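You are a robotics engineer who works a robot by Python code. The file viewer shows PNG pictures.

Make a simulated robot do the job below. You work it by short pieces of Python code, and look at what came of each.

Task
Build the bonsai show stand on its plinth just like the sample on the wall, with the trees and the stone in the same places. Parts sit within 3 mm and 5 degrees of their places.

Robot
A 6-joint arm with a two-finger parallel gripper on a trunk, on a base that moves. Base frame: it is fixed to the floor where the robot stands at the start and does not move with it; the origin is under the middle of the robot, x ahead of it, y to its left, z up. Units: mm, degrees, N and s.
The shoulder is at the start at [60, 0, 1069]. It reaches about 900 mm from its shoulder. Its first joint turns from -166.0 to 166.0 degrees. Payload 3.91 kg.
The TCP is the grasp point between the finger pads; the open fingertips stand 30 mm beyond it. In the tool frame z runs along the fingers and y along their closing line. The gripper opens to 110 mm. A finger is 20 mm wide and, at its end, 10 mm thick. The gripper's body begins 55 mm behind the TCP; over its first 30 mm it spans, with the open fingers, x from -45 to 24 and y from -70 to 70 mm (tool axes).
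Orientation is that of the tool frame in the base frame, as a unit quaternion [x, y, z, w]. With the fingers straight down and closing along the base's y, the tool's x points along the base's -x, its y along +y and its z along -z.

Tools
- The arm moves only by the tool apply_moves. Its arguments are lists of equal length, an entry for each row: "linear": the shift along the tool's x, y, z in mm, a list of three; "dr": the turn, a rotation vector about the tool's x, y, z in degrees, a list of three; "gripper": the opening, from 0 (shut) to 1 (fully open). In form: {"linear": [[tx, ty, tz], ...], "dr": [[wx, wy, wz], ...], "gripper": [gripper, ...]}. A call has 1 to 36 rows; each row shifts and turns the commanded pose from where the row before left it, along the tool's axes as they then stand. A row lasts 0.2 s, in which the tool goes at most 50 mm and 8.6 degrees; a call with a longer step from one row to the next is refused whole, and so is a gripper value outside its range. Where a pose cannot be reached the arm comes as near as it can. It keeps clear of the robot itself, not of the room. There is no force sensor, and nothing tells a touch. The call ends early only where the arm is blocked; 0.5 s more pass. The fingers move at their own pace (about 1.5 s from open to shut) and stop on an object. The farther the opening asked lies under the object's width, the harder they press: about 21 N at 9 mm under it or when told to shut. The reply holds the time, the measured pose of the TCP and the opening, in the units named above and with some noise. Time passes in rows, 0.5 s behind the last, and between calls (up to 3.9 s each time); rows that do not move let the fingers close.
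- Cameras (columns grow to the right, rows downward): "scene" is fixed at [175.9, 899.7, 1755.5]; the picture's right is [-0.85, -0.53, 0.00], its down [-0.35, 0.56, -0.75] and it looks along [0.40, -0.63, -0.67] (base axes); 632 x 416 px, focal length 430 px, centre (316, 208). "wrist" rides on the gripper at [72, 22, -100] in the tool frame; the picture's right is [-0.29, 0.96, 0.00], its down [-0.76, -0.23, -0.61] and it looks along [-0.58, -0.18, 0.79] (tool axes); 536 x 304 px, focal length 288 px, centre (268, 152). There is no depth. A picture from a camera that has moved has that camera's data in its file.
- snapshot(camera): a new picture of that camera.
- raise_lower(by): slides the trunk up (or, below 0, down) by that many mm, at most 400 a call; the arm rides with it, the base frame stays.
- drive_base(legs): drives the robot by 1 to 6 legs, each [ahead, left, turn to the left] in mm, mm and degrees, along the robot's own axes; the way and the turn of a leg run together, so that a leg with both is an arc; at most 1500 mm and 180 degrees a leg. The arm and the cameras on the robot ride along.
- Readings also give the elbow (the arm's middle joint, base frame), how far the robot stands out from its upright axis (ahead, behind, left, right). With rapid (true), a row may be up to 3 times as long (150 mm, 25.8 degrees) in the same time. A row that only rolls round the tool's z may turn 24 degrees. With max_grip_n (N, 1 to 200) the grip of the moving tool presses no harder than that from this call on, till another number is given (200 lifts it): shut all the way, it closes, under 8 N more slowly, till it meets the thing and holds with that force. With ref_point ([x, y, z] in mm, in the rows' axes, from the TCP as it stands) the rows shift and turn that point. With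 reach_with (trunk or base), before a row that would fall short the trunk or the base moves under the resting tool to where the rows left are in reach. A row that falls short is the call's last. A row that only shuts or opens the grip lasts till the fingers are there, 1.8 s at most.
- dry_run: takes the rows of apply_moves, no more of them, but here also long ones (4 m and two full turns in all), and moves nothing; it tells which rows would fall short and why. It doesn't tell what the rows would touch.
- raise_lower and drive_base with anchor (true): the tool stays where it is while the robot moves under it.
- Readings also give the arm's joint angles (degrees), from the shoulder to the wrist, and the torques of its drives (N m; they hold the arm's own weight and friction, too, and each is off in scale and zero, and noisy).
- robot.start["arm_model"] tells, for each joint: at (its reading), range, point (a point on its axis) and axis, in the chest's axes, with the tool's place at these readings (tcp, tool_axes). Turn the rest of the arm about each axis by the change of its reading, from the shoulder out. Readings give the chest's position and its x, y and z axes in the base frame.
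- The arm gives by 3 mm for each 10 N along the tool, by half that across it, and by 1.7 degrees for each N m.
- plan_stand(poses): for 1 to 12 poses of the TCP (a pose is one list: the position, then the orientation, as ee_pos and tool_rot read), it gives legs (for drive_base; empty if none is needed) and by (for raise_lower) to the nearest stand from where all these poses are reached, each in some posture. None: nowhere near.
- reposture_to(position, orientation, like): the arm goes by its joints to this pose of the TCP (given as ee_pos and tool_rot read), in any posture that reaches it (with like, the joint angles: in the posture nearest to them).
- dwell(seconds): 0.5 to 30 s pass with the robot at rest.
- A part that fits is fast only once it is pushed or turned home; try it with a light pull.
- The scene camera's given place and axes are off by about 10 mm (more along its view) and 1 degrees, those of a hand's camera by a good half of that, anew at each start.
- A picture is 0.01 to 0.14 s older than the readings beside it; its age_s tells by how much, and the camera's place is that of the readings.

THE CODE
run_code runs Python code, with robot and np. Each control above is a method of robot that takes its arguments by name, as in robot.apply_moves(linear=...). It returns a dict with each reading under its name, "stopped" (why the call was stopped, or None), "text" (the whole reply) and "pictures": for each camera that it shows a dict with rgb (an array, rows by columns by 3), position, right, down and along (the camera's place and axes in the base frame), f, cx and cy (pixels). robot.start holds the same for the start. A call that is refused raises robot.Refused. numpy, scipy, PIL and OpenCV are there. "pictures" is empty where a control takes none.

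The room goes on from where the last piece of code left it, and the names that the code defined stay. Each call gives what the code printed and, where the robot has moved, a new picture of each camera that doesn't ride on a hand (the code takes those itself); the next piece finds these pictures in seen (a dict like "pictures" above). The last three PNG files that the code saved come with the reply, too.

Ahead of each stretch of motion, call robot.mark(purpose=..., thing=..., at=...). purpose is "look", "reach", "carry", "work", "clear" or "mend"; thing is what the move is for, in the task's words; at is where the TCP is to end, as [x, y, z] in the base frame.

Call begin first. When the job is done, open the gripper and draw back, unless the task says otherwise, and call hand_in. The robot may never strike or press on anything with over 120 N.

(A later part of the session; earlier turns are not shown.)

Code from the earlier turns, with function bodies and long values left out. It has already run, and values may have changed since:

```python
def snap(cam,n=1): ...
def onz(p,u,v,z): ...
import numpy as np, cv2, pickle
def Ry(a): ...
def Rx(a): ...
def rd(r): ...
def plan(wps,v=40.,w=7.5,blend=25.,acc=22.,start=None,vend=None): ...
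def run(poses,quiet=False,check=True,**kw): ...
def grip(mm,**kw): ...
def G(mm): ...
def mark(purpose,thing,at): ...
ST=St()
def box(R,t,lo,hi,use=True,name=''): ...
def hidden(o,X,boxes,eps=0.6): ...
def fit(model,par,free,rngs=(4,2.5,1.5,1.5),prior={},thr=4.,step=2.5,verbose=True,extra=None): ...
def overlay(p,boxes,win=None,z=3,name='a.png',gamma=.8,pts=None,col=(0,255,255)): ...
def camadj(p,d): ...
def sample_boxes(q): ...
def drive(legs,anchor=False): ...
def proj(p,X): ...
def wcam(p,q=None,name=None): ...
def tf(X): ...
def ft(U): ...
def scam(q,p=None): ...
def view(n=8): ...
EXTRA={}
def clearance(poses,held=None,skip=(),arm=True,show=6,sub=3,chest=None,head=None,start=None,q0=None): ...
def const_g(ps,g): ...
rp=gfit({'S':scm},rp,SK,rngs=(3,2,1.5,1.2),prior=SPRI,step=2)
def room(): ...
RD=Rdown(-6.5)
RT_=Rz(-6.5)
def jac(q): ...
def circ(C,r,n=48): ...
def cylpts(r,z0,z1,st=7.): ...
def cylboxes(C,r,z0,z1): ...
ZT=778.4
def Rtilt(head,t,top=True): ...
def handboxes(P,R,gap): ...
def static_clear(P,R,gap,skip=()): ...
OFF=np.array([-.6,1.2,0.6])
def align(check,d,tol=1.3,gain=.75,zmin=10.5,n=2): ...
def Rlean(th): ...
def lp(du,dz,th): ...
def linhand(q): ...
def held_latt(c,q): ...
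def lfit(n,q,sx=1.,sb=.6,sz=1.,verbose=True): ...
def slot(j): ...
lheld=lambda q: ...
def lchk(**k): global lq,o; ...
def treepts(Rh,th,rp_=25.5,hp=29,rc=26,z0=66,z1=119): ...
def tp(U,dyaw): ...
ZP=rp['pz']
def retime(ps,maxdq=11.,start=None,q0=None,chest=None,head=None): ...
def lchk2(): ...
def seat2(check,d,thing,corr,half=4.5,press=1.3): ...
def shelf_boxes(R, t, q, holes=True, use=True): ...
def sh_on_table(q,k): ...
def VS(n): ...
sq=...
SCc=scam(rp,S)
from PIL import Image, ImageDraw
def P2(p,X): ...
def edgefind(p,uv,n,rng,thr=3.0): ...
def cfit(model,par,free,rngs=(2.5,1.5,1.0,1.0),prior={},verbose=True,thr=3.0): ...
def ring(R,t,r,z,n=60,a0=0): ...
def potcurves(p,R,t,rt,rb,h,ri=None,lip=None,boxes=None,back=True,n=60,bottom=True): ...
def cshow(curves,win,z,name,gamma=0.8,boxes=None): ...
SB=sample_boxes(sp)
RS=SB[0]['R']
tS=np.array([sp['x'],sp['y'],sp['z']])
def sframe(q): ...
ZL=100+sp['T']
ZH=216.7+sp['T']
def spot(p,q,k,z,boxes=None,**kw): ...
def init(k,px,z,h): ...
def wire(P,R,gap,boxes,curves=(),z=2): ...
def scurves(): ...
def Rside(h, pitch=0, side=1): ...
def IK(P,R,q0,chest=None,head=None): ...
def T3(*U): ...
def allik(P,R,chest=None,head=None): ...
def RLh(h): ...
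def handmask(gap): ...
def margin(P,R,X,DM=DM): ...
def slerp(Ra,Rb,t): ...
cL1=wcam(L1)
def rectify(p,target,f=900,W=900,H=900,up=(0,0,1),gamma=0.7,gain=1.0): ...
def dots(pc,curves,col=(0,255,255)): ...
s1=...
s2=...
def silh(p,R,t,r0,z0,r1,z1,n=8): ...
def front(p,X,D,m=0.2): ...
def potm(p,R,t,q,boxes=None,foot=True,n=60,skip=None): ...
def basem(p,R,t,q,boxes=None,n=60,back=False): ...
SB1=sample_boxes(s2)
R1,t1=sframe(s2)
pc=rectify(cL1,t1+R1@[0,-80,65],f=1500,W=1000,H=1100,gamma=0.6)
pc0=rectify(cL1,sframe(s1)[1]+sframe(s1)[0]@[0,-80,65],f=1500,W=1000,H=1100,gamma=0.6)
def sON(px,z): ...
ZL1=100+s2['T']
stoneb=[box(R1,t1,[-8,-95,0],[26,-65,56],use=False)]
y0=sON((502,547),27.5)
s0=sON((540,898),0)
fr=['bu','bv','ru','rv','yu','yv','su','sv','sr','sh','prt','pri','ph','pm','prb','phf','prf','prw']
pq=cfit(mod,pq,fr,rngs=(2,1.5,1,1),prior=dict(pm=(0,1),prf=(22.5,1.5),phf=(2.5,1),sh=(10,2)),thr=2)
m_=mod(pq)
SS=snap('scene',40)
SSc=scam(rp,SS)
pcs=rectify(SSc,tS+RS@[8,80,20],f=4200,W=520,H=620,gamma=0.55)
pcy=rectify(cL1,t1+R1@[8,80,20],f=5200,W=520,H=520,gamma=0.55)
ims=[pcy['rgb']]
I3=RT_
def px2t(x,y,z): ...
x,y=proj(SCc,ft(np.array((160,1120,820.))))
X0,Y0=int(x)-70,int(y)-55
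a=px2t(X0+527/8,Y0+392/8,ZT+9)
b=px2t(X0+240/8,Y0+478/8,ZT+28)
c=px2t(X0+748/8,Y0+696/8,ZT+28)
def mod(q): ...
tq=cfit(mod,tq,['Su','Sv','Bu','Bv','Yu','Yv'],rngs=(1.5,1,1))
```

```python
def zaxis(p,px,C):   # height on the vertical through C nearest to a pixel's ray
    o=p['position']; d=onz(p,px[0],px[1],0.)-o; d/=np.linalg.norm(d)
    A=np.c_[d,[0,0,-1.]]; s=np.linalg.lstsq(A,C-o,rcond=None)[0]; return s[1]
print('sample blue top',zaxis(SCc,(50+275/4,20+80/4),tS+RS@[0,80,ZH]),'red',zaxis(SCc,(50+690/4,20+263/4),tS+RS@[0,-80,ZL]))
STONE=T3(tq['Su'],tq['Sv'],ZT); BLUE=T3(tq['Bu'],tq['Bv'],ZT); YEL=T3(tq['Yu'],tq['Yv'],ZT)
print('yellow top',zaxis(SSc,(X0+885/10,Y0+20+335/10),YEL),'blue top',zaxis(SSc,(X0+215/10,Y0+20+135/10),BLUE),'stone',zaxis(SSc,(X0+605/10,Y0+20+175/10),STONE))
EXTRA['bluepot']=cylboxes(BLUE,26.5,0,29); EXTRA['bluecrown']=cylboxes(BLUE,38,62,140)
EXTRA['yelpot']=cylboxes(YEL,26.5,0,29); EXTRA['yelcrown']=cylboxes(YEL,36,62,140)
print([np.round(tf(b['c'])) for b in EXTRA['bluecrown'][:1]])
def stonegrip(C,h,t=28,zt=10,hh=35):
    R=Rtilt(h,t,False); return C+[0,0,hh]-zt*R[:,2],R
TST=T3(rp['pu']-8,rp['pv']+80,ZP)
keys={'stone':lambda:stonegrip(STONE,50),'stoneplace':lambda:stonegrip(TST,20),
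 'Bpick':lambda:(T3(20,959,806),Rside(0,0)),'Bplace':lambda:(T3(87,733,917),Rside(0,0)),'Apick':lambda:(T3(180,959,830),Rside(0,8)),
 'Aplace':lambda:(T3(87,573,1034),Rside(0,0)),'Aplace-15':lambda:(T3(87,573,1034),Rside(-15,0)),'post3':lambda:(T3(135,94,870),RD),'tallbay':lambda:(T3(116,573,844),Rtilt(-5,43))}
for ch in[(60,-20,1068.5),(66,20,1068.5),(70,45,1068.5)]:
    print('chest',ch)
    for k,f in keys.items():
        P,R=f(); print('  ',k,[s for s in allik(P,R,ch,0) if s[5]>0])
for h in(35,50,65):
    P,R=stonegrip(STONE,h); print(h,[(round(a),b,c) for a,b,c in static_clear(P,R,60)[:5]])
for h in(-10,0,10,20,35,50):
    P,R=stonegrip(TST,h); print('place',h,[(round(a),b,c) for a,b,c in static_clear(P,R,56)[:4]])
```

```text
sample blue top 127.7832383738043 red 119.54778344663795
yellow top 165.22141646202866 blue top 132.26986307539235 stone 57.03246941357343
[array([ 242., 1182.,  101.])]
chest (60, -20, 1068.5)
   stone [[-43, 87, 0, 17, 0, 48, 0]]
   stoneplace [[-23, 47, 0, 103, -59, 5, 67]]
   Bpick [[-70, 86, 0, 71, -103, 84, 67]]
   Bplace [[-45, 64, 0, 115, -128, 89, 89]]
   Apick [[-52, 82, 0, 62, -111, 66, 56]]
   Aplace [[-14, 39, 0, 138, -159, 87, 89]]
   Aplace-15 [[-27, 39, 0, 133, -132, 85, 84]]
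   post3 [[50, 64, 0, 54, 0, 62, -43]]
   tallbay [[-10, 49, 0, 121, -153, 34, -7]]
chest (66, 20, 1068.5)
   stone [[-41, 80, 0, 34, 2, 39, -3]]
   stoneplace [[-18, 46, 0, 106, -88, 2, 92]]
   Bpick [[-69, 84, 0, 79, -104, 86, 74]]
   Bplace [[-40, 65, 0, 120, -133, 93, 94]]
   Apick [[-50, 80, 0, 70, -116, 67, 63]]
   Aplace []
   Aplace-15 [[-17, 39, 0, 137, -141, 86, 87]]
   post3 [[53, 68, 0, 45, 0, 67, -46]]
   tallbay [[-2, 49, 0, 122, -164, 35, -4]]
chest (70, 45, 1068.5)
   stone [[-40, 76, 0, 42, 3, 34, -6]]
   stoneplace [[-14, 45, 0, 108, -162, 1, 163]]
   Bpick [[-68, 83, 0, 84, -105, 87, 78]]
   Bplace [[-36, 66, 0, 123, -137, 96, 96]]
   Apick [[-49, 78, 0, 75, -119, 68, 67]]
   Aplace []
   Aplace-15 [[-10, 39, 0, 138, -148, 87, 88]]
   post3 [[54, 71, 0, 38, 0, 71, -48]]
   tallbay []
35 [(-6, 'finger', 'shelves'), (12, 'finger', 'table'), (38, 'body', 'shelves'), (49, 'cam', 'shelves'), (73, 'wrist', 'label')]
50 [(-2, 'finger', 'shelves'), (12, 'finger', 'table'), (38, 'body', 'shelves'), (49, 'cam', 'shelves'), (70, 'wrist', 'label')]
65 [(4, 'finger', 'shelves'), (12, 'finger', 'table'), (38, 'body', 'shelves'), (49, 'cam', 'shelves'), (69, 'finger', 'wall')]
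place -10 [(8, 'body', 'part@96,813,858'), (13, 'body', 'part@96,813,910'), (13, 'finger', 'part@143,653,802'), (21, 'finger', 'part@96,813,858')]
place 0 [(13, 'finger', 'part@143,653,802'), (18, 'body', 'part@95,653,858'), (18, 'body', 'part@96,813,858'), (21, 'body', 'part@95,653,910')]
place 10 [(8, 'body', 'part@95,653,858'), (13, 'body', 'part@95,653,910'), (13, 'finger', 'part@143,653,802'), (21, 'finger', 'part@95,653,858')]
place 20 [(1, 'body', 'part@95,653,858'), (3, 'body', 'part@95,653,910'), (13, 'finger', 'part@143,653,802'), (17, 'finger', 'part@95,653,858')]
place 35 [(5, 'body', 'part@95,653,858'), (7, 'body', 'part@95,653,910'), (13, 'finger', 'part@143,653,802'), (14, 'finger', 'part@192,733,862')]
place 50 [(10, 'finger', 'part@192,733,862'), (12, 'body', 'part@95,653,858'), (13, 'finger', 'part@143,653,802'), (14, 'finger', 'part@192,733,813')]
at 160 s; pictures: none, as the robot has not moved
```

```python
EXTRA['yelcrown']=cylboxes(YEL,36,75,170); EXTRA['bluecrown']=cylboxes(BLUE,38,65,135)
def sc(P,R,g,n=4): return [(round(a),b,c) for a,b,c in static_clear(P,R,g)[:n]]
for t in(12,16,20):
  for h in(55,70,85):
    P,R=stonegrip(STONE,h,t,14,36); print(t,h,sc(P,R,56),[[s for s in allik(P,R,ch,0) if s[5]>0] for ch in[(78,100,1068.5),(83,140,1068.5)]])
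for t in(16,):
  for h in(-10,0,10,20,35,50,70,90):
    P,R=stonegrip(TST,h,t,14,36); print('place',t,h,sc(P,R,52,3),[s for s in allik(P,R,(56,-90,1068.5),0) if s[5]>0])
```

```text
12 55 [(3, 'finger', 'shelves'), (18, 'finger', 'table'), (46, 'wrist', 'label'), (55, 'body', 'shelves')] [[[-36, 76, 0, 36, 3, 56, -13]], [[-34, 71, 0, 47, 4, 50, -17]]]
12 70 [(12, 'finger', 'shelves'), (18, 'finger', 'table'), (48, 'wrist', 'label'), (55, 'body', 'shelves')] [[[-35, 77, 0, 35, 7, 58, -31]], [[-33, 72, 0, 45, 8, 53, -35]]]
12 85 [(18, 'finger', 'table'), (22, 'finger', 'shelves'), (53, 'wrist', 'label'), (55, 'body', 'shelves')] [[[-35, 78, 0, 31, 9, 62, -48]], [[-32, 73, 0, 42, 10, 56, -52]]]
16 55 [(3, 'finger', 'shelves'), (17, 'finger', 'table'), (48, 'wrist', 'label'), (52, 'body', 'shelves')] [[[-36, 74, 0, 42, 5, 49, -15]], [[-33, 70, 0, 51, 6, 44, -19]]]
16 70 [(11, 'finger', 'shelves'), (17, 'finger', 'table'), (51, 'wrist', 'label'), (52, 'body', 'shelves')] [[[-35, 75, 0, 40, 10, 52, -34]], [[-32, 71, 0, 49, 11, 47, -38]]]
16 85 [(17, 'finger', 'table'), (21, 'finger', 'shelves'), (52, 'body', 'shelves'), (56, 'wrist', 'label')] [[[-34, 77, 0, 36, 13, 57, -51]], [[-31, 72, 0, 46, 15, 52, -56]]]
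20 55 [(3, 'finger', 'shelves'), (17, 'finger', 'table'), (49, 'body', 'shelves'), (52, 'wrist', 'label')] [[[-36, 72, 0, 47, 6, 42, -17]], [[-33, 68, 0, 55, 9, 37, -21]]]
20 70 [(10, 'finger', 'shelves'), (17, 'finger', 'table'), (49, 'body', 'shelves'), (54, 'wrist', 'label')] [[[-34, 73, 0, 44, 14, 46, -37]], [[-31, 69, 0, 53, 16, 42, -43]]]
20 85 [(17, 'finger', 'table'), (19, 'finger', 'shelves'), (49, 'body', 'shelves'), (60, 'wrist', 'label')] [[[-33, 75, 0, 40, 18, 52, -55]], [[-30, 71, 0, 49, 20, 48, -61]]]
place 16 -10 [(11, 'body', 'part@96,813,858'), (15, 'body', 'part@96,813,910'), (18, 'finger', 'part@143,653,802')] [[-33, 52, 0, 84, -21, 36, 66]]
place 16 0 [(18, 'body', 'part@95,653,858'), (18, 'finger', 'part@143,653,802'), (18, 'body', 'part@96,813,858')] [[-33, 51, 0, 85, -19, 32, 54]]
place 16 10 [(11, 'body', 'part@95,653,858'), (15, 'body', 'part@95,653,910'), (18, 'finger', 'part@143,653,802')] [[-31, 51, 0, 86, -15, 29, 40]]
place 16 20 [(11, 'body', 'part@95,653,858'), (14, 'body', 'part@95,653,910'), (18, 'finger', 'part@143,653,802')] [[-30, 50, 0, 87, -10, 27, 25]]
place 16 35 [(18, 'finger', 'part@143,653,802'), (19, 'finger', 'part@192,733,862'), (20, 'body', 'part@192,733,862')] [[-28, 50, 0, 88, 0, 26, 0]]
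place 16 50 [(13, 'body', 'part@192,733,862'), (14, 'finger', 'part@192,733,862'), (18, 'finger', 'part@192,733,813')] [[-26, 50, 0, 87, 10, 27, -26]]
place 16 70 [(8, 'body', 'part@192,733,862'), (9, 'finger', 'part@192,733,862'), (16, 'finger', 'part@192,733,813')] [[-24, 51, 0, 85, 19, 32, -54]]
place 16 90 [(-2, 'body', 'part@192,733,862'), (9, 'finger', 'part@192,733,862'), (14, 'finger', 'part@192,733,813')] [[-23, 53, 0, 82, 22, 40, -77]]
at 160 s; pictures: none, as the robot has not moved
```

```python
EXTRA['bluepot']=cylboxes(BLUE,26.5,ZT,ZT+29); EXTRA['bluecrown']=cylboxes(BLUE,38,ZT+62,ZT+135)
EXTRA['yelpot']=cylboxes(YEL,26.5,ZT,ZT+29); EXTRA['yelcrown']=cylboxes(YEL,36,ZT+70,ZT+170)
for t in(12,16,20):
  for h in(70,80,90):
    P,R=stonegrip(STONE,h,t,14,36); print(t,h,sc(P,R,56,5))
```

```text
12 70 [(12, 'finger', 'shelves'), (18, 'finger', 'table'), (22, 'body', 'bluecrown'), (45, 'finger', 'bluecrown'), (47, 'body', 'yelcrown')]
12 80 [(18, 'finger', 'table'), (18, 'finger', 'shelves'), (19, 'body', 'bluecrown'), (40, 'finger', 'bluecrown'), (44, 'finger', 'bluepot')]
12 90 [(15, 'body', 'bluecrown'), (18, 'finger', 'table'), (25, 'finger', 'shelves'), (35, 'finger', 'bluecrown'), (39, 'finger', 'bluepot')]
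16 70 [(11, 'finger', 'shelves'), (17, 'finger', 'table'), (29, 'body', 'bluecrown'), (46, 'finger', 'bluecrown'), (47, 'body', 'yelcrown')]
16 80 [(17, 'finger', 'shelves'), (17, 'finger', 'table'), (26, 'body', 'bluecrown'), (41, 'finger', 'bluecrown'), (43, 'finger', 'bluepot')]
16 90 [(17, 'finger', 'table'), (22, 'body', 'bluecrown'), (24, 'finger', 'shelves'), (36, 'finger', 'bluecrown'), (38, 'finger', 'bluepot')]
20 70 [(10, 'finger', 'shelves'), (17, 'finger', 'table'), (36, 'body', 'bluecrown'), (46, 'finger', 'bluecrown'), (47, 'body', 'yelcrown')]
20 80 [(16, 'finger', 'shelves'), (17, 'finger', 'table'), (33, 'body', 'bluecrown'), (42, 'finger', 'bluecrown'), (43, 'finger', 'bluepot')]
20 90 [(17, 'finger', 'table'), (23, 'finger', 'shelves'), (29, 'body', 'bluecrown'), (37, 'finger', 'bluecrown'), (37, 'finger', 'bluepot')]
at 160 s; pictures: none, as the robot has not moved
```

```python
RSG=Rtilt(75,16,False)
Ppre=T3(88,790,985)
wps=[(T3(120,780,1150),slerp(ST.Rc,RSG,0.55),G(56)),(Ppre,RSG,G(56))]
ps=const_g(plan(wps),G(56)); print(len(ps)); clearance(ps,show=5)
DRV=np.array([80,110.])-np.array(ST.last['robot x, y, heading'][:2])-[3.6,-0.8]; print(DRV,RT_.T@np.r_[DRV,0])
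for f in(0.33,0.66,1):
    d=np.r_[DRV,0]*f; print(f,sc(Ppre+d,RSG,56,4))
ch2=ST.chest+np.r_[DRV,0]; Pd=Ppre+np.r_[DRV,0]; print(tf(Pd))
Pg,_=stonegrip(STONE,75,16,14,36); print(tf(Pg))
Ph=Pg+[0,0,32]-42*(RT_@[np.cos(np.radians(75)),np.sin(np.radians(75)),0])
wps=[(T3(120,1020,880),RSG,G(56)),(Ph,RSG,G(56))]
ps2=const_g(plan(wps,start=(Pd,RSG,G(56))),G(56)); print(len(ps2),tf(Ph))
clearance(ps2,show=6,start=(Pd,RSG,G(56)),chest=ch2,q0=IK(Pd,RSG,[-40,50,0,80,0,40,-30],ch2)[0])
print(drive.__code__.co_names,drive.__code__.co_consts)
```

```text
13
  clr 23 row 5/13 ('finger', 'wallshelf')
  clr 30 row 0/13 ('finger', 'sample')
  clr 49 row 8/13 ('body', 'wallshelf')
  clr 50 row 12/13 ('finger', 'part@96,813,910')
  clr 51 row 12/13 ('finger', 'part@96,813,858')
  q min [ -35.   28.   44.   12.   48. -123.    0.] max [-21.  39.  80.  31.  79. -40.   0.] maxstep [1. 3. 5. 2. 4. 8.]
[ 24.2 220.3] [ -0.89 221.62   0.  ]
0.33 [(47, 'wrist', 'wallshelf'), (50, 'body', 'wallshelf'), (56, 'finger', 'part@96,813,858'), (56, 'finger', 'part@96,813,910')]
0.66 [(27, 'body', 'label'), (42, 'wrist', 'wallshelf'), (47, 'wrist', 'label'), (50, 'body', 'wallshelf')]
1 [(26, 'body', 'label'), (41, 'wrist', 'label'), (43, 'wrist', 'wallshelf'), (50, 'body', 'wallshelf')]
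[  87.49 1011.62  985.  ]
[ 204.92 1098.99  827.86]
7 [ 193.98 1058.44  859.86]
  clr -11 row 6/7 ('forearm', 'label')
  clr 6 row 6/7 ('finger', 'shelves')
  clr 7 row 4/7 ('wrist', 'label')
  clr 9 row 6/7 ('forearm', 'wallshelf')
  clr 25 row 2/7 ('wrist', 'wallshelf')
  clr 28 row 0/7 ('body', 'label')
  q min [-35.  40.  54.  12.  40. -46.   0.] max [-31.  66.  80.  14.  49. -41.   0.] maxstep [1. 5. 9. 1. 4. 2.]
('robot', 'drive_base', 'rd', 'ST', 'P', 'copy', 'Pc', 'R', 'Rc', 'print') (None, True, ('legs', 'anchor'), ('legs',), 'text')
at 160 s; pictures: none, as the robot has not moved
```

```python
import io,contextlib
def clr(ps,start,chest=None,q0=None,held=None,n=4,skip=()):
    f=io.StringIO()
    with contextlib.redirect_stdout(f): clearance(ps,held=held,show=n,start=start,chest=chest,q0=q0,skip=skip)
    return ' | '.join(l.strip().replace('clr ','').replace("'",'') for l in f.getvalue().splitlines())
def pclr(P,R,g,chest=None,q0=(-40,50,0,80,0,40,-30),n=4,held=None,skip=()):
    ch=ST.chest if chest is None else np.array(chest,float); q=IK(P,R,q0,ch)[0]
    s=clr([(P,R,G(g))],(P,R,G(g)),ch,q,held,n,skip).split('| q min')[0].replace('row 0/1 ','')
    return s+str(np.round(q).astype(int).tolist())
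for t,h in[(16,75),(22,70),(26,68)]:
  for cz in(1068,990,920):
    Pg,R=stonegrip(STONE,h,t,14,36); ch=(80,110,cz)
    print(t,cz,'grasp',pclr(Pg,R,56,ch,n=3)); print('      +30 ',pclr(Pg+[0,0,30],R,56,ch,n=2))
    Pp,R=stonegrip(TST,0,t,14,36); print('      place',pclr(Pp,R,56,(56,-90,cz),n=2))
```

```text
16 1068 grasp 7 (forearm, label) | 14 (finger, shelves) | 17 (finger, table) [-34, 74, 0, 42, 12, 52, -41]
      +30  -12 (forearm, label) | 11 (forearm, wallshelf) [-34, 71, 0, 42, 11, 54, -40]
      place 18 (body, part@95,653,858) | 18 (finger, part@143,653,802) [-32, 51, 0, 85, -19, 32, 54]
16 990 grasp 14 (finger, shelves) | 17 (finger, table) | 19 (forearm, label) [-34, 67, 0, 42, 11, 59, -39]
      +30  -2 (forearm, label) | 23 (forearm, wallshelf) [-34, 65, 0, 41, 10, 62, -39]
      place 18 (body, part@95,653,858) | 18 (finger, part@143,653,802) [-32, 42, 0, 84, -15, 42, 49]
16 920 grasp 14 (finger, shelves) | 17 (finger, table) | 28 (body, bluecrown) [-34, 62, 0, 39, 10, 66, -38]
      +30  9 (forearm, label) | 23 (finger, shelves) [-34, 60, 0, 37, 10, 70, -37]
      place 18 (body, part@95,653,858) | 18 (finger, part@143,653,802) [-32, 36, 0, 81, -13, 51, 46]
22 1068 grasp 9 (finger, shelves) | 14 (forearm, label) | 17 (finger, table) [-33, 71, 0, 49, 17, 42, -41]
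      +30  -4 (forearm, label) | 18 (forearm, wallshelf) [-33, 68, 0, 50, 16, 44, -40]
      place 17 (finger, part@143,653,802) | 18 (body, part@95,653,858) [-34, 51, 0, 89, -32, 27, 68]
22 990 grasp 9 (finger, shelves) | 17 (finger, table) | 26 (forearm, label) [-33, 64, 0, 49, 15, 48, -38]
      +30  6 (forearm, label) | 22 (finger, shelves) [-33, 61, 0, 49, 14, 51, -37]
      place 17 (finger, part@143,653,802) | 18 (body, part@95,653,858) [-34, 41, 0, 88, -24, 36, 59]
22 920 grasp 9 (finger, shelves) | 17 (finger, table) | 37 (forearm, label) [-33, 58, 0, 47, 13, 56, -36]
      +30  15 (forearm, label) | 22 (finger, shelves) [-33, 57, 0, 45, 13, 60, -35]
      place 17 (finger, part@143,653,802) | 18 (body, part@95,653,858) [-34, 34, 0, 85, -20, 46, 53]
26 1068 grasp 7 (finger, shelves) | 17 (finger, table) | 20 (forearm, label) [-33, 70, 0, 53, 21, 35, -44]
      +30  3 (forearm, label) | 21 (finger, shelves) [-33, 67, 0, 54, 20, 38, -42]
      place 17 (finger, part@143,653,802) | 18 (body, part@95,653,858) [-35, 50, 0, 91, -44, 25, 80]
26 990 grasp 7 (finger, shelves) | 17 (finger, table) | 31 (forearm, label) [-33, 62, 0, 54, 18, 42, -40]
      +30  12 (forearm, label) | 21 (finger, shelves) [-33, 60, 0, 53, 17, 45, -39]
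      place 17 (finger, part@143,653,802) | 18 (body, part@95,653,858) [-35, 41, 0, 90, -32, 33, 67]
26 920 grasp 7 (finger, shelves) | 17 (finger, table) | 42 (forearm, label) [-33, 57, 0, 52, 16, 50, -37]
      +30  21 (forearm, label) | 21 (finger, shelves) [-33, 55, 0, 50, 15, 53, -36]
      place 17 (finger, part@143,653,802) | 18 (body, part@95,653,858) [-35, 33, 0, 88, -26, 42, 59]
at 160 s; pictures: none, as the robot has not moved
```

```python
RSG=Rtilt(70,24,False)
Ppre=T3(85,785,1135)
wps=[(T3(135,775,1215),slerp(ST.Rc,RSG,0.45),G(56)),(Ppre,RSG,G(56))]
ps=const_g(plan(wps),G(56)); print(len(ps),clr(ps,None))
qq=IK(Ppre,RSG,[-35,30,0,70,12,50,-40])[0]
for f in(0.5,1): print('trunk',pclr(Ppre-[0,0,150*f],RSG,56,ST.chest-[0,0,150*f],qq,3))
for f in(0.33,0.66,1):
    d=np.r_[DRV,0]*f-[0,0,150]; print('drive',pclr(Ppre+d,RSG,56,ST.chest+d,qq,3))
ch2=ST.chest+d; Pd=Ppre+d
Pg,_=stonegrip(STONE,70,24,14,36); print(tf(Pg))
HD=RT_@[np.cos(np.radians(70)),np.sin(np.radians(70)),0]
Ph=Pg+[0,0,30]-36*HD
wps=[(T3(125,1025,875),RSG,G(56)),(Ph,RSG,G(56))]
ps2=const_g(plan(wps,start=(Pd,RSG,G(56))),G(56)); print(len(ps2),tf(Ph),clr(ps2,(Pd,RSG,G(56)),ch2,qq,n=5))
Image.fromarray(wire(Ph,RSG,56,EXTRA['shelves'],[(ring(I3,STONE,26,0,40)[0],(0,0,0)),(ring(I3,STONE,17,45,40)[0],(90,90,90)),(ring(I3,BLUE,26,28,40)[0],(0,0,255)),(ring(I3,YEL,26,28,40)[0],(0,155,0))])).save('a.png')
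```

```text
13 30 row 0/13 (finger, sample) | 36 row 8/13 (finger, wallshelf) | 67 row 0/13 (body, sample) | 69 row 0/13 (cam, wall) | q min [ -33.   25.   44.   14.   60. -123.    0.] max [-21.  34.  75.  32.  80. -35.   0.] maxstep [1. 2. 4. 2. 3. 9.]
trunk 69 (body, wallshelf) | 90 (finger, wallshelf) | 94 (body, sample) [-33, 25, 0, 75, 14, 60, -35]
trunk 52 (finger, part@96,813,910) | 53 (finger, part@96,813,858) | 78 (finger, part@192,813,858) [-33, 25, 0, 75, 14, 60, -35]
drive 54 (finger, part@96,813,910) | 54 (finger, part@96,813,858) | 60 (body, wallshelf) [-33, 25, 0, 75, 14, 60, -35]
drive 48 (body, label) | 56 (body, wallshelf) | 58 (wrist, wallshelf) [-33, 25, 0, 75, 14, 60, -35]
drive 35 (body, label) | 56 (wrist, label) | 56 (body, wallshelf) [-33, 25, 0, 75, 14, 60, -35]
[ 203.97 1097.36  827.19]
7 [ 191.6  1063.56  857.19] 4 row 6/7 (finger, shelves) | 19 row 6/7 (forearm, label) | 23 row 5/7 (wrist, label) | 36 row 0/7 (body, label) | 41 row 2/7 (wrist, wallshelf) | q min [-33.  26.  57.  14.  48. -40.   0.] max [-31.  50.  76.  17.  58. -35.   0.] maxstep [1. 6. 7. 1. 4. 2.]
at 160 s; pictures: a.png
```

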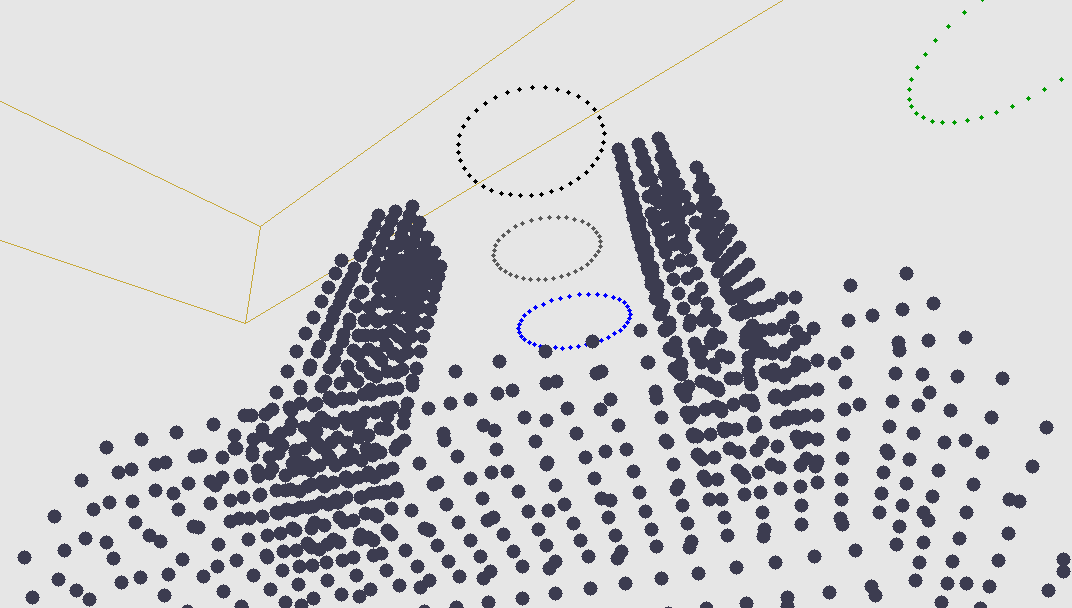

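```python
print([(np.round(tf(b['c'])),np.round(b['h'])) for b in EXTRA['shelves']])
del EXTRA['shelves']
def shbox(k): 
    R,t=sh_on_table(sq,k); return [box(R,t,[-sq['sW'],-sq['sL'],0],[sq['sW'],sq['sL'],sq['sT']],use=False)]
EXTRA['shA']=shbox('SA'); EXTRA['shB']=shbox('SB'); print([(np.round(tf(b['c']),1),np.round(b['h'],1)) for b in EXTRA['shA']+EXTRA['shB']])
mark('reach','stone',Pg)
run(ps)
def trunk(by):
    r=robot.raise_lower(by=by); rd(r); ST.Pc=ST.Pc+[0,0,by]; print('trunk',r['stopped'],np.round(ST.chest,1),np.round(ST.P-ST.Pc,1))
trunk(-150)
drive([[float(DRV[0]),float(DRV[1]),0]])
print(tf(ST.P),ST.chest,ST.head)
n=view(10); c=wcam(n); overlay(c,shelf_boxes(*sh_on_table(sq,'SA'),sq)+shelf_boxes(*sh_on_table(sq,'SB'),sq),None,2.4,'a.png')
```

```text
[(array([157., 962., 800.]), array([152., 102.,  22.]))]
[(array([237.2, 958.8, 804. ]), array([64.9, 98.1,  8.1])), (array([ 77.5, 959.1, 804. ]), array([64.9, 98.1,  8.1]))]
t 162.5 P [ 529.6  216.3 1134. ] meas-cmd [-1.74  0.79 -1.  ] [-0.22 -0.05  0.24] gap 55.8 q [-33.5  25.3   0.   74.9  13.5  59.5 -34.9] stopped None
trunk None [  55.1 -109.2  919.6] [-1.8  1.1  1.7]
clock: 166.9
ee_pos: [553.8, 437.5, 985.5]
tool_rot: [-0.518, 0.83, 0.108, 0.176]
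finger_gap: 55.8
joint angles: [-33.5, 25.2, 0.0, 74.8, 13.6, 59.6, -35.1]
joint torques: [-1.0, -12.94, -0.06, -7.28, 0.18, -0.29, -0.02]
elbow: [245.6, 179.7, 1259.1]
trunk travel left (down, up): [-359.0, 231.0]
robot x, y, heading: [78.9, 111.0, -0.0]
stands out: [526.0, 296.0, 361.0, 296.0]
chest position: [78.2, 111.2, 918.6]
chest axes: [[1.0, 0.0015, -0.0005], [-0.0015, 1.0, -0.0011], [0.0005, 0.0011, 1.0]]
[  82.58 1008.11  985.5 ] [ 78.2 111.2 918.6] 0.08594360481195855
at 167 s; pictures: scene, a.png
```

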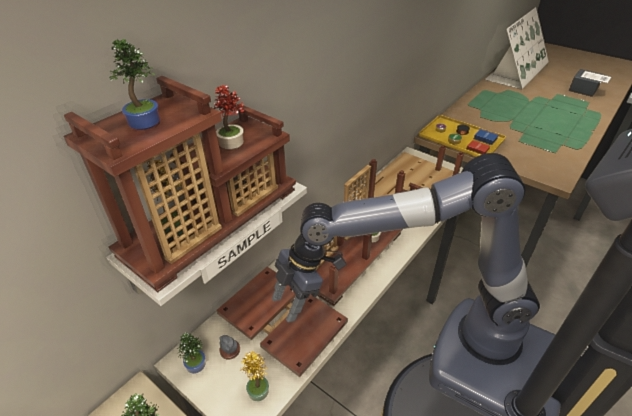

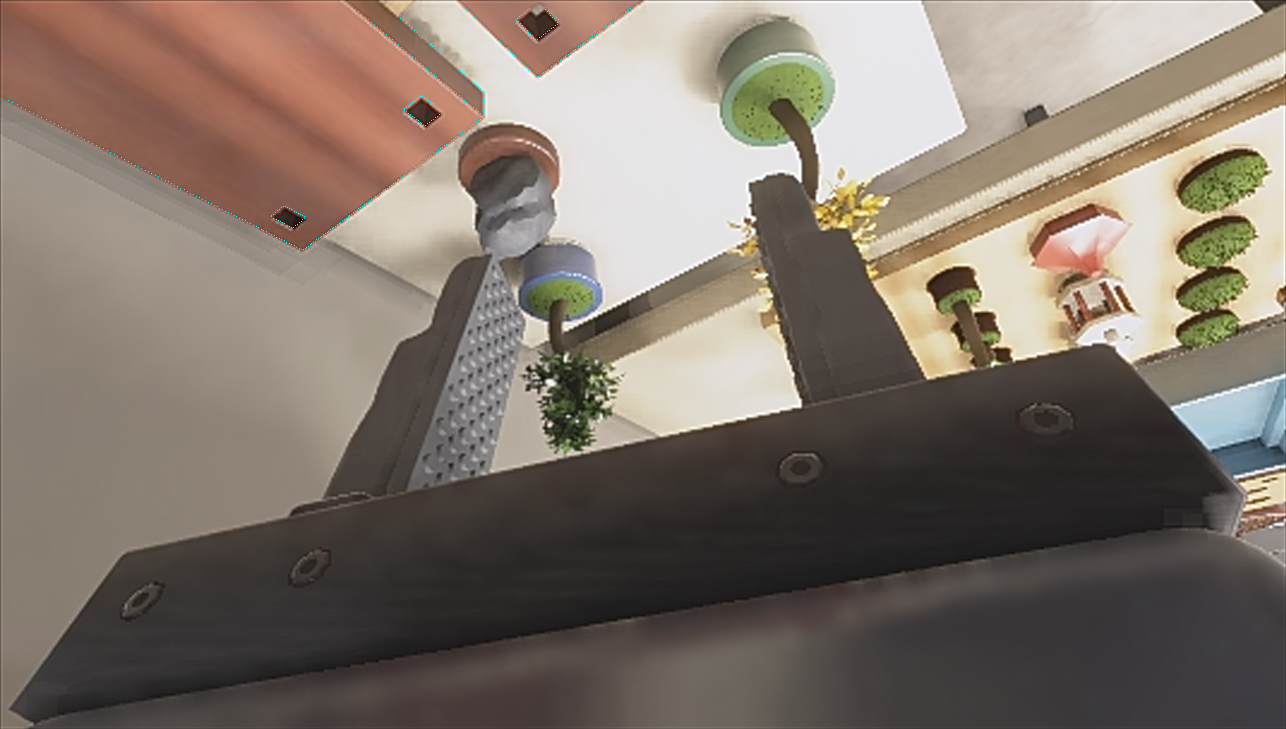

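```python
D1=n; cD1=c
def adjcam(c,boxes,rngs=(2,1.5,1.2),sp_=0.6,sa=0.08,verbose=True):
    par=dict(cx_=0,cy_=0,cz_=0,ca=0,cb=0,cc=0); ks=list(par)
    mk=lambda q:camadj(c,[q[k] for k in ks])
    q=fit(lambda q:[(mk(q),boxes)],par,ks,rngs=rngs,prior={k:(0,sp_ if i<3 else sa) for i,k in enumerate(ks)},verbose=verbose)
    return mk(q)
SHB=lambda k:shelf_boxes(*sh_on_table(sq,k),sq)
cD1=adjcam(c,SHB('SA')+SHB('SB')); print(cD1['position']-c['position'])
def mod(q):
    return [basem(cD1,I3,T3(q['Su'],q['Sv'],ZT),q),potm(cD1,I3,T3(q['Bu'],q['Bv'],ZT),q,foot=False),potm(cD1,I3,T3(q['Yu'],q['Yv'],ZT),q,foot=False)]
tq=cfit(mod,tq,['Su','Sv','Bu','Bv','Yu','Yv'],rngs=(2.5,1.5,1,1))
tq2=cfit(mod,tq,['Su','Sv','Bu','Bv','Yu','Yv','sr','sh','prt','pri','prb','prw','pm'],rngs=(1.5,1,1))
_=cshow(mod(tq2),(170,0,390,200),6,'a.png')
STONE=T3(tq2['Su'],tq2['Sv'],ZT)
pc=rectify(cD1,STONE+[0,0,28],f=2600,W=600,H=700,gamma=0.9); pc2=rectify(cL1,t1+R1@[8,-80,28],f=2600,W=600,H=700,gamma=0.55,gain=1.8)
Image.fromarray(np.hstack([pc['rgb'],pc2['rgb']])).save('b.png')
```

```text
n [270] med [0.11]
cx_=0.47(0.22)  cy_=-0.25(0.36)  cz_=-0.65(0.36)  ca=-0.00(0.06)  cb=0.06(0.05)  cc=0.03(0.04)
[ 0.47 -0.25 -0.65]
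n 268 med 0.25 Su 205.06±0.10  Sv 1105.56±0.10  Bu 240.76±0.10  Bv 1184.64±0.11  Yu 71.88±0.06  Yv 1137.93±0.08
n 267 med 0.15 Su 204.67±0.15  Sv 1105.15±0.16  Bu 240.17±0.12  Bv 1184.07±0.13  Yu 71.82±0.05  Yv 1137.41±0.11  sr 25.72±0.12  sh 10.24±0.51  prt 25.87±0.06  pri 20.65±0.09  prb 23.42±0.10  prw 24.14±0.15  pm 0.45±0.18
at 167 s; pictures: a.png, b.png
```

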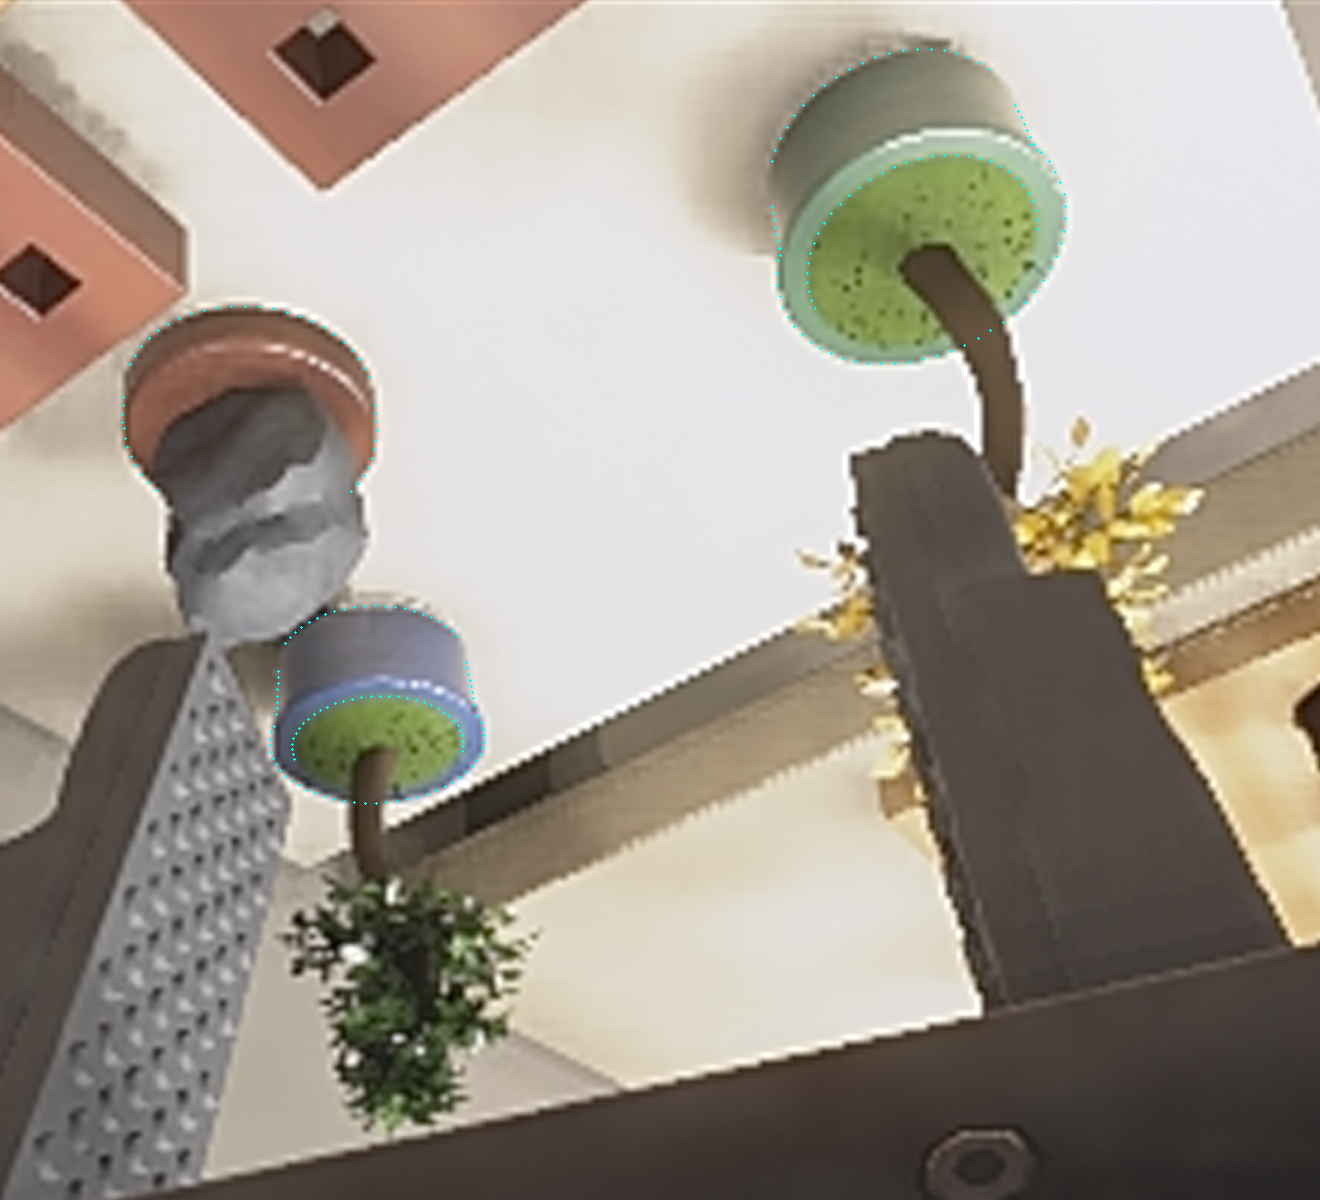

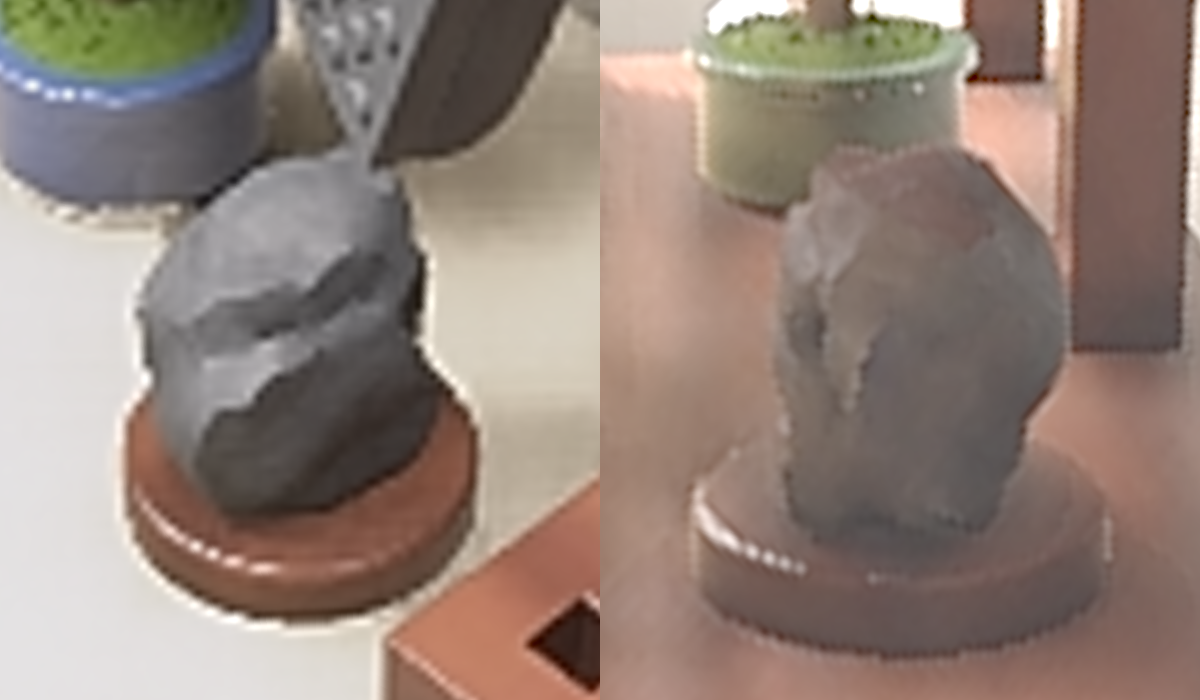

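```python
BLUE=T3(tq2['Bu'],tq2['Bv'],ZT); YEL=T3(tq2['Yu'],tq2['Yv'],ZT)
Pg,_=stonegrip(STONE,70,24,14,35); print(tf(Pg))
Ph=Pg+[0,0,30]-30*HD
Pgc=Pg-OFF
wps=[(T3(125,1028,880),RSG,G(60)),(Ph-OFF,RSG,G(60),22),(Pgc,RSG,G(60),12)]
ps=const_g(plan(wps,blend=18),G(60)); print(len(ps),clr(ps,None,n=6))
print(np.round([tf(p[0]) for p in ps]))
```

```text
[ 202.72 1099.8   826.19]
12 10 row 8/12 (finger, shA) | 15 row 11/12 (finger, table) | 22 row 6/12 (wrist, label) | 23 row 7/12 (forearm, label) | 24 row 6/12 (finger, shB) | 37 row 0/12 (body, label) | q min [-33.  27.  49.  14.  48. -40.   0.] max [-31.  58.  75.  16.  58. -36.   0.] maxstep [0. 4. 5. 1. 4. 2.]
[[  87. 1010.  974.]
 [  99. 1016.  945.]
 [ 113. 1022.  910.]
 [ 126. 1029.  883.]
 [ 141. 1038.  874.]
 [ 159. 1049.  868.]
 [ 176. 1060.  862.]
 [ 190. 1070.  854.]
 [ 195. 1077.  848.]
 [ 198. 1085.  840.]
 [ 201. 1093.  832.]
 [ 203. 1099.  826.]]
at 167 s; pictures: none, as the robot has not moved
```

```python
mark('reach','stone',Pg)
run(ps)
n=view(8); c=wcam(n); cG=c
gq_=cfit(lambda q:[basem(cG,I3,T3(q['Su'],q['Sv'],ZT),q)],tq2,['Su','Sv'],rngs=(4,2,1.5))
_=cshow([basem(cG,I3,T3(gq_['Su'],gq_['Sv'],ZT),gq_)],(100,0,440,240),4,'a.png')
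print(ST.R.T@(T3(gq_['Su'],gq_['Sv'],ZT+35)-ST.P))
```

```text
t 169.6 P [682.4 513.8 823. ] meas-cmd [-1.61 -0.23 -2.59] [ 0.27  0.15 -0.03] gap 60.2 q [-32.7  57.5   0.   49.6  15.4  52.8 -37.8] stopped None
n 44 med 0.31 Su 204.03±0.05  Sv 1104.99±0.05
[-2.5   0.24 11.65]
at 170 s; pictures: scene, a.png
```

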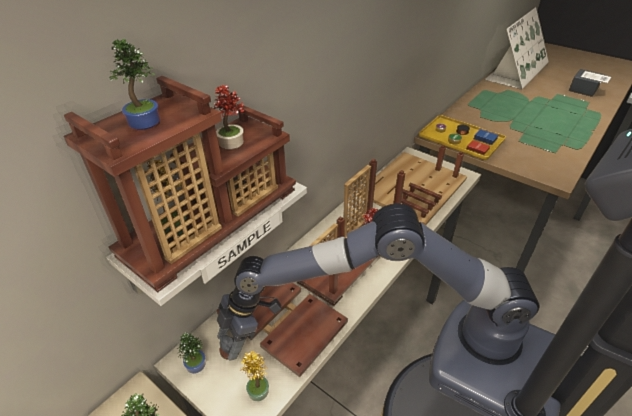

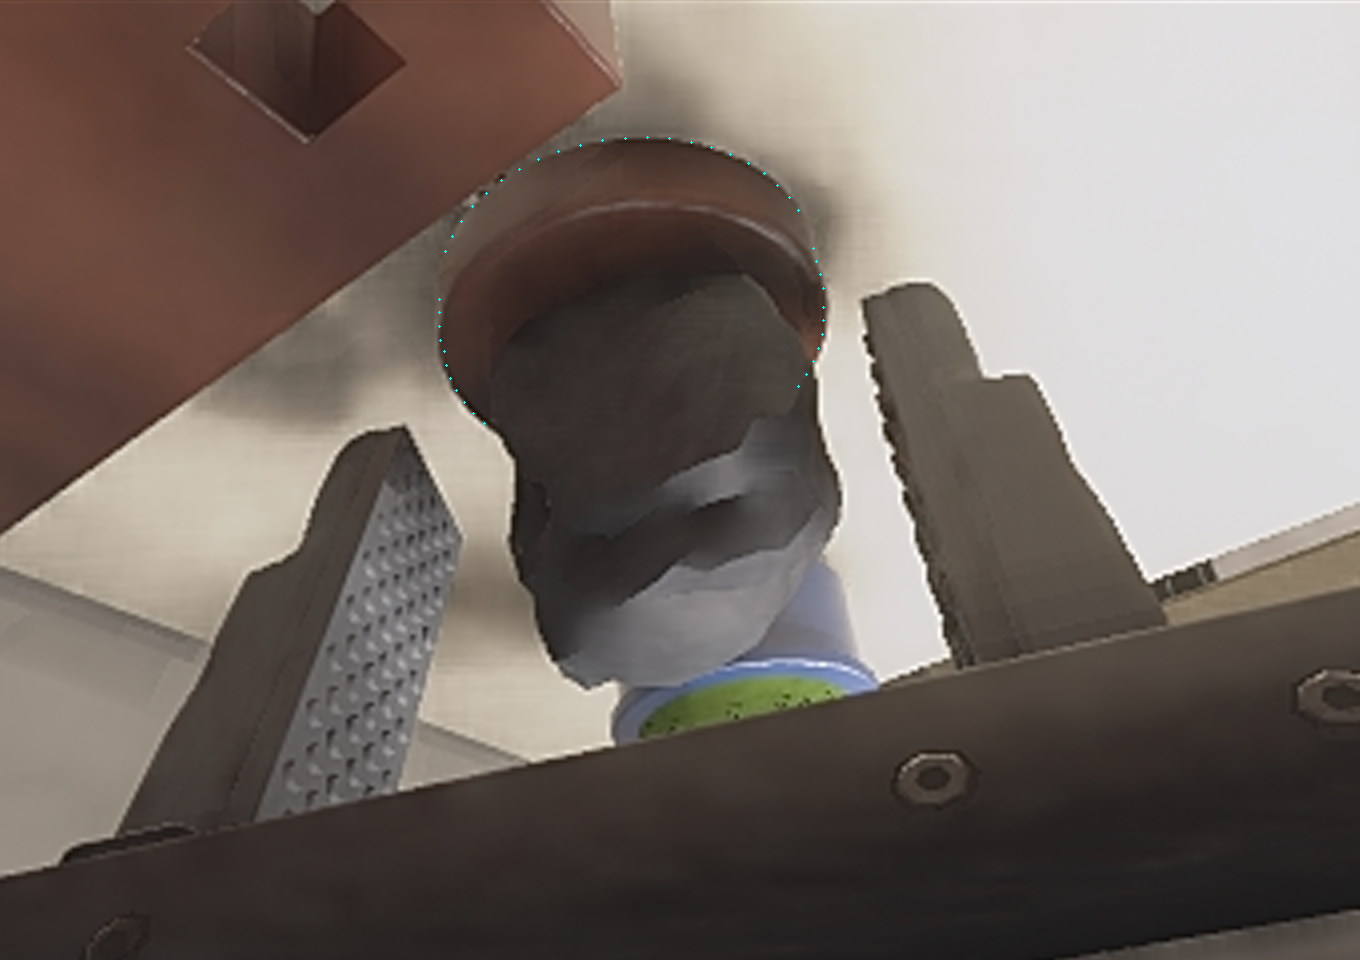

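```python
grip(0)
n=view(8); cG2=wcam(n)
def sth(q,c):  # stone pose from in-hand parameters
    R=c['R']@RSG.T@Rx(q['ha'])@Ry(q['hb']); return R,c['P']+c['R']@np.array([q['hx'],q['hy'],q['hz']])
h0=ST.R.T@(T3(gq_['Su'],gq_['Sv'],ZT)-ST.P); hq=dict(tq2,hx=h0[0],hy=h0[1],hz=h0[2],ha=0,hb=0)
g2=cfit(lambda q:[basem(cG2,I3,T3(q['Su'],q['Sv'],ZT),q)],gq_,['Su','Sv'],rngs=(4,2,1.5))
_=cshow([basem(cG2,I3,T3(g2['Su'],g2['Sv'],ZT),g2)],(100,0,440,240),4,'a.png')
```

```text
t 170.7 P [682.9 514.2 823. ] meas-cmd [-1.11  0.17 -2.59] [ 0.21  0.24 -0.02] gap 40.6 q [-32.7  57.7   0.   49.2  15.3  53.1 -37.7] stopped None
n 44 med 0.31 Su 206.68±0.05  Sv 1104.33±0.05
at 171 s; pictures: scene, a.png
```

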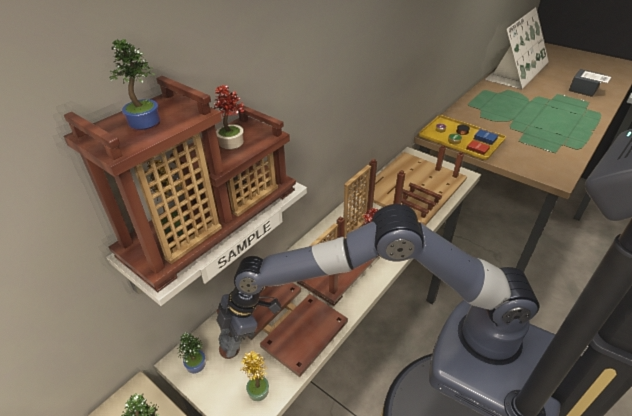

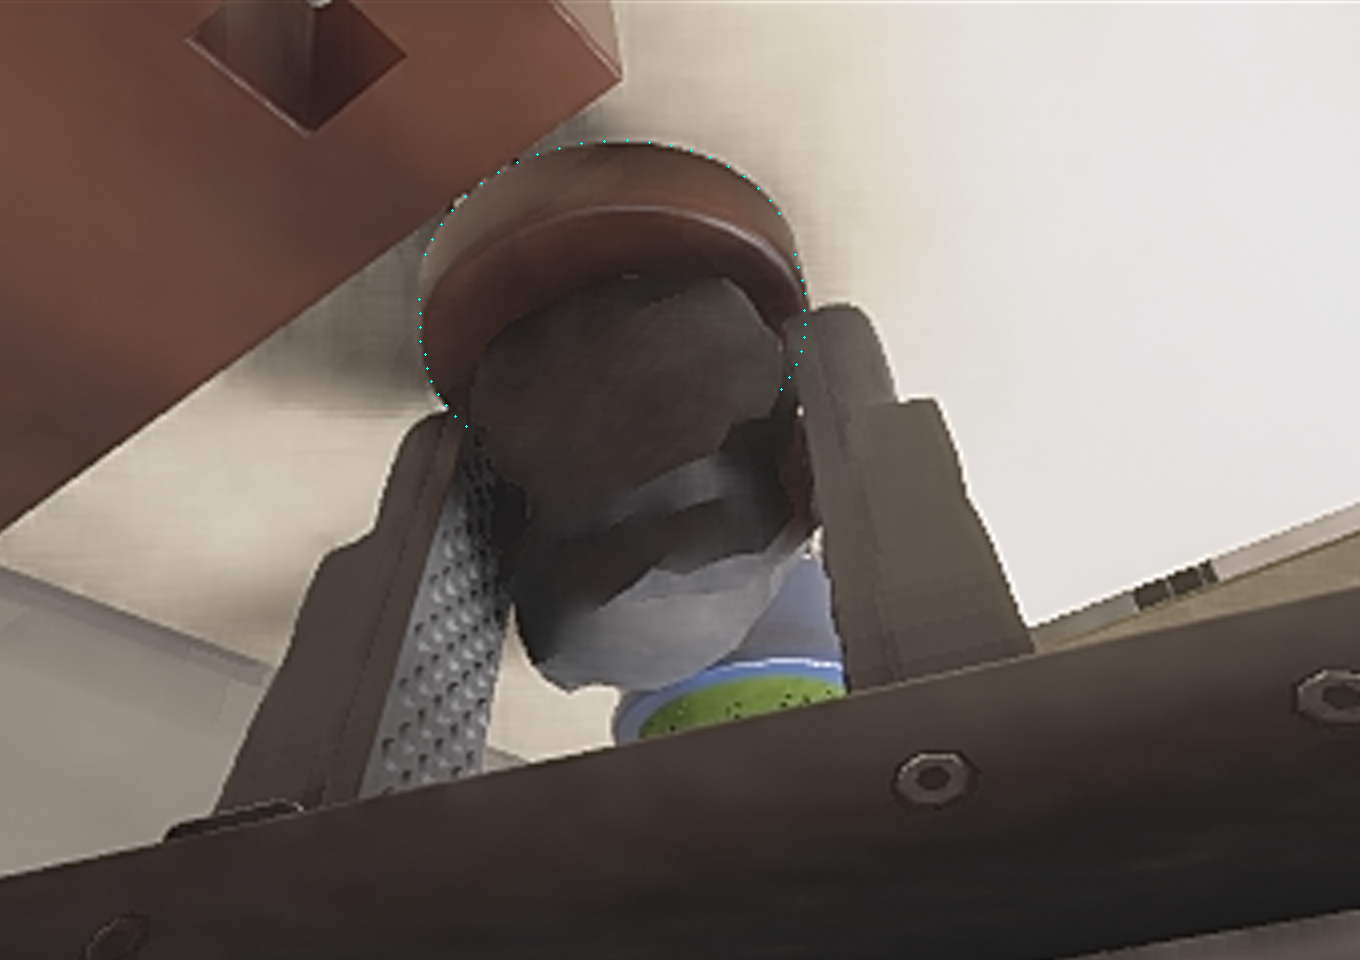

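```python
stH=ST.R.T@(T3(g2['Su'],g2['Sv'],ZT)-ST.P); stR=ST.R.T@I3; print(stH)
cp=np.vstack([cylpts(26,0,10),cylpts(20,10,56)]); stP=cp@stR.T+stH
P0=ST.Pc.copy(); R55=Rtilt(55,24,False)
Pout=T3(88,1010,885)
wps=[(P0+RT_@[-4,0,14],RSG,0,14),(T3(178,1092,866),RSG,0,25),(Pout,R55,0)]
ps=const_g(plan(wps,blend=15),0); print(len(ps),clr(ps,None,held=stP,n=7))
print(np.round([tf(p[0]) for p in ps]))
qq=IK(Pout,R55,ST.q)[0]
for f in(0.5,1): print('trunk',pclr(Pout+[0,0,150*f],R55,41,ST.chest+[0,0,150*f],qq,3,stP))
DRV2=np.array([56,-90.])-ST.chest[:2]; print(DRV2)
for f in(0.33,0.66,1):
    d=np.r_[DRV2,0]*f+[0,0,150]; print('drive',pclr(Pout+d,R55,41,ST.chest+d,qq,3,stP))
```

```text
[12.02 -2.4  43.47]
7 5 row 0/7 (held, table) | 12 row 3/7 (held, shA) | 14 row 3/7 (held, shB) | 18 row 0/7 (finger, table) | 19 row 3/7 (body, yelcrown) | 20 row 2/7 (wrist, label) | 22 row 2/7 (forearm, label) | q min [-36.  31.  49.   8.  41. -37.   0.] max [-33.  57.  85.  15.  54. -17.   0.] maxstep [ 1.  6. 10.  2.  5.  6.]
[[ 201. 1099.  835.]
 [ 191. 1096.  850.]
 [ 175. 1088.  865.]
 [ 149. 1065.  872.]
 [ 121. 1040.  878.]
 [  97. 1018.  883.]
 [  88. 1010.  885.]]
trunk 55 (finger, yelcrown) | 58 (body, label) | 62 (held, yelcrown) [-36, 31, 0, 85, 8, 41, -17]
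trunk 28 (body, label) | 37 (body, wallshelf) | 50 (finger, label) [-36, 31, 0, 85, 8, 41, -17]
[ -22.6 -201.3]
drive 32 (body, label) | 37 (body, wallshelf) | 51 (finger, label) [-36, 31, 0, 85, 8, 41, -17]
drive 37 (body, wallshelf) | 62 (body, sample) | 64 (wrist, wallshelf) [-36, 31, 0, 85, 8, 41, -17]
drive 59 (body, wallshelf) | 79 (held, part@96,813,910) | 82 (held, part@96,813,858) [-36, 31, 0, 85, 8, 41, -17]
at 171 s; pictures: none, as the robot has not moved
```

```python
wps=[(P0+RT_@[-3,0,16],RSG,0,14),(T3(180,1094,870),RSG,0,22),(Pout,R55,0,32)]
ps=const_g(plan(wps,blend=15),0); print(len(ps),clr(ps,None,held=stP,n=5))
mark('carry','stone',TST+[0,0,45])
run(ps)
assert ST.gap>37
trunk(150)
drive([[float(DRV2[0]),float(DRV2[1]),0]])
print(tf(ST.P),ST.chest,ST.head,ST.gap)
n=view(10); c=wcam(n); cG3=c
hq=dict(tq2,hx=stH[0],hy=stH[1],hz=stH[2],ha=0,hb=0)
def sth(q,c): return c['R']@stR@Rx(q['ha'])@Ry(q['hb']),c['P']+c['R']@np.array([q['hx'],q['hy'],q['hz']])
m_=lambda q:[basem(cG3,*sth(q,cG3),q)]
_=cshow(m_(hq),(0,0,536,304),2.5,'a.png')
```

```text
8 5 row 0/8 (held, table) | 15 row 3/8 (held, shA) | 17 row 3/8 (wrist, label) | 17 row 4/8 (held, shB) | 18 row 0/8 (finger, table) | q min [-36.  31.  49.   8.  41. -37.   0.] max [-33.  57.  85.  15.  55. -17.   0.] maxstep [1. 5. 8. 2. 4. 5.]
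t 172.8 P [559.6 441.1 883.6] meas-cmd [ 0.2   2.33 -1.4 ] [ 0.2   0.04 -0.05] gap 40.6 q [-35.9  31.3   0.   84.9   8.   40.5 -17.3] stopped None
trunk None [  78.1  112.2 1069.6] [-0.3  1.3 -2.3]
clock: 176.8
ee_pos: [534.9, 240.4, 1032.8]
tool_rot: [-0.401, 0.892, 0.086, 0.189]
finger_gap: 40.6
joint angles: [-35.9, 31.1, 0.0, 85.0, 7.9, 40.6, -17.3]
joint torques: [-0.77, -14.73, 0.63, -7.4, 0.11, -0.36, 0.0]
elbow: [245.9, 4.1, 1396.8]
trunk travel left (down, up): [-509.0, 81.0]
robot x, y, heading: [56.8, -93.9, -0.1]
stands out: [523.0, 296.0, 366.0, 296.0]
chest position: [54.7, -88.0, 1069.1]
chest axes: [[1.0, 0.003, -0.0007], [-0.003, 1.0, -0.0015], [0.0007, 0.0015, 1.0]]
[  85.76  810.13 1032.8 ] [  54.7  -88.  1069.1] 0.17188682288001592 40.6
at 177 s; pictures: scene, a.png
```

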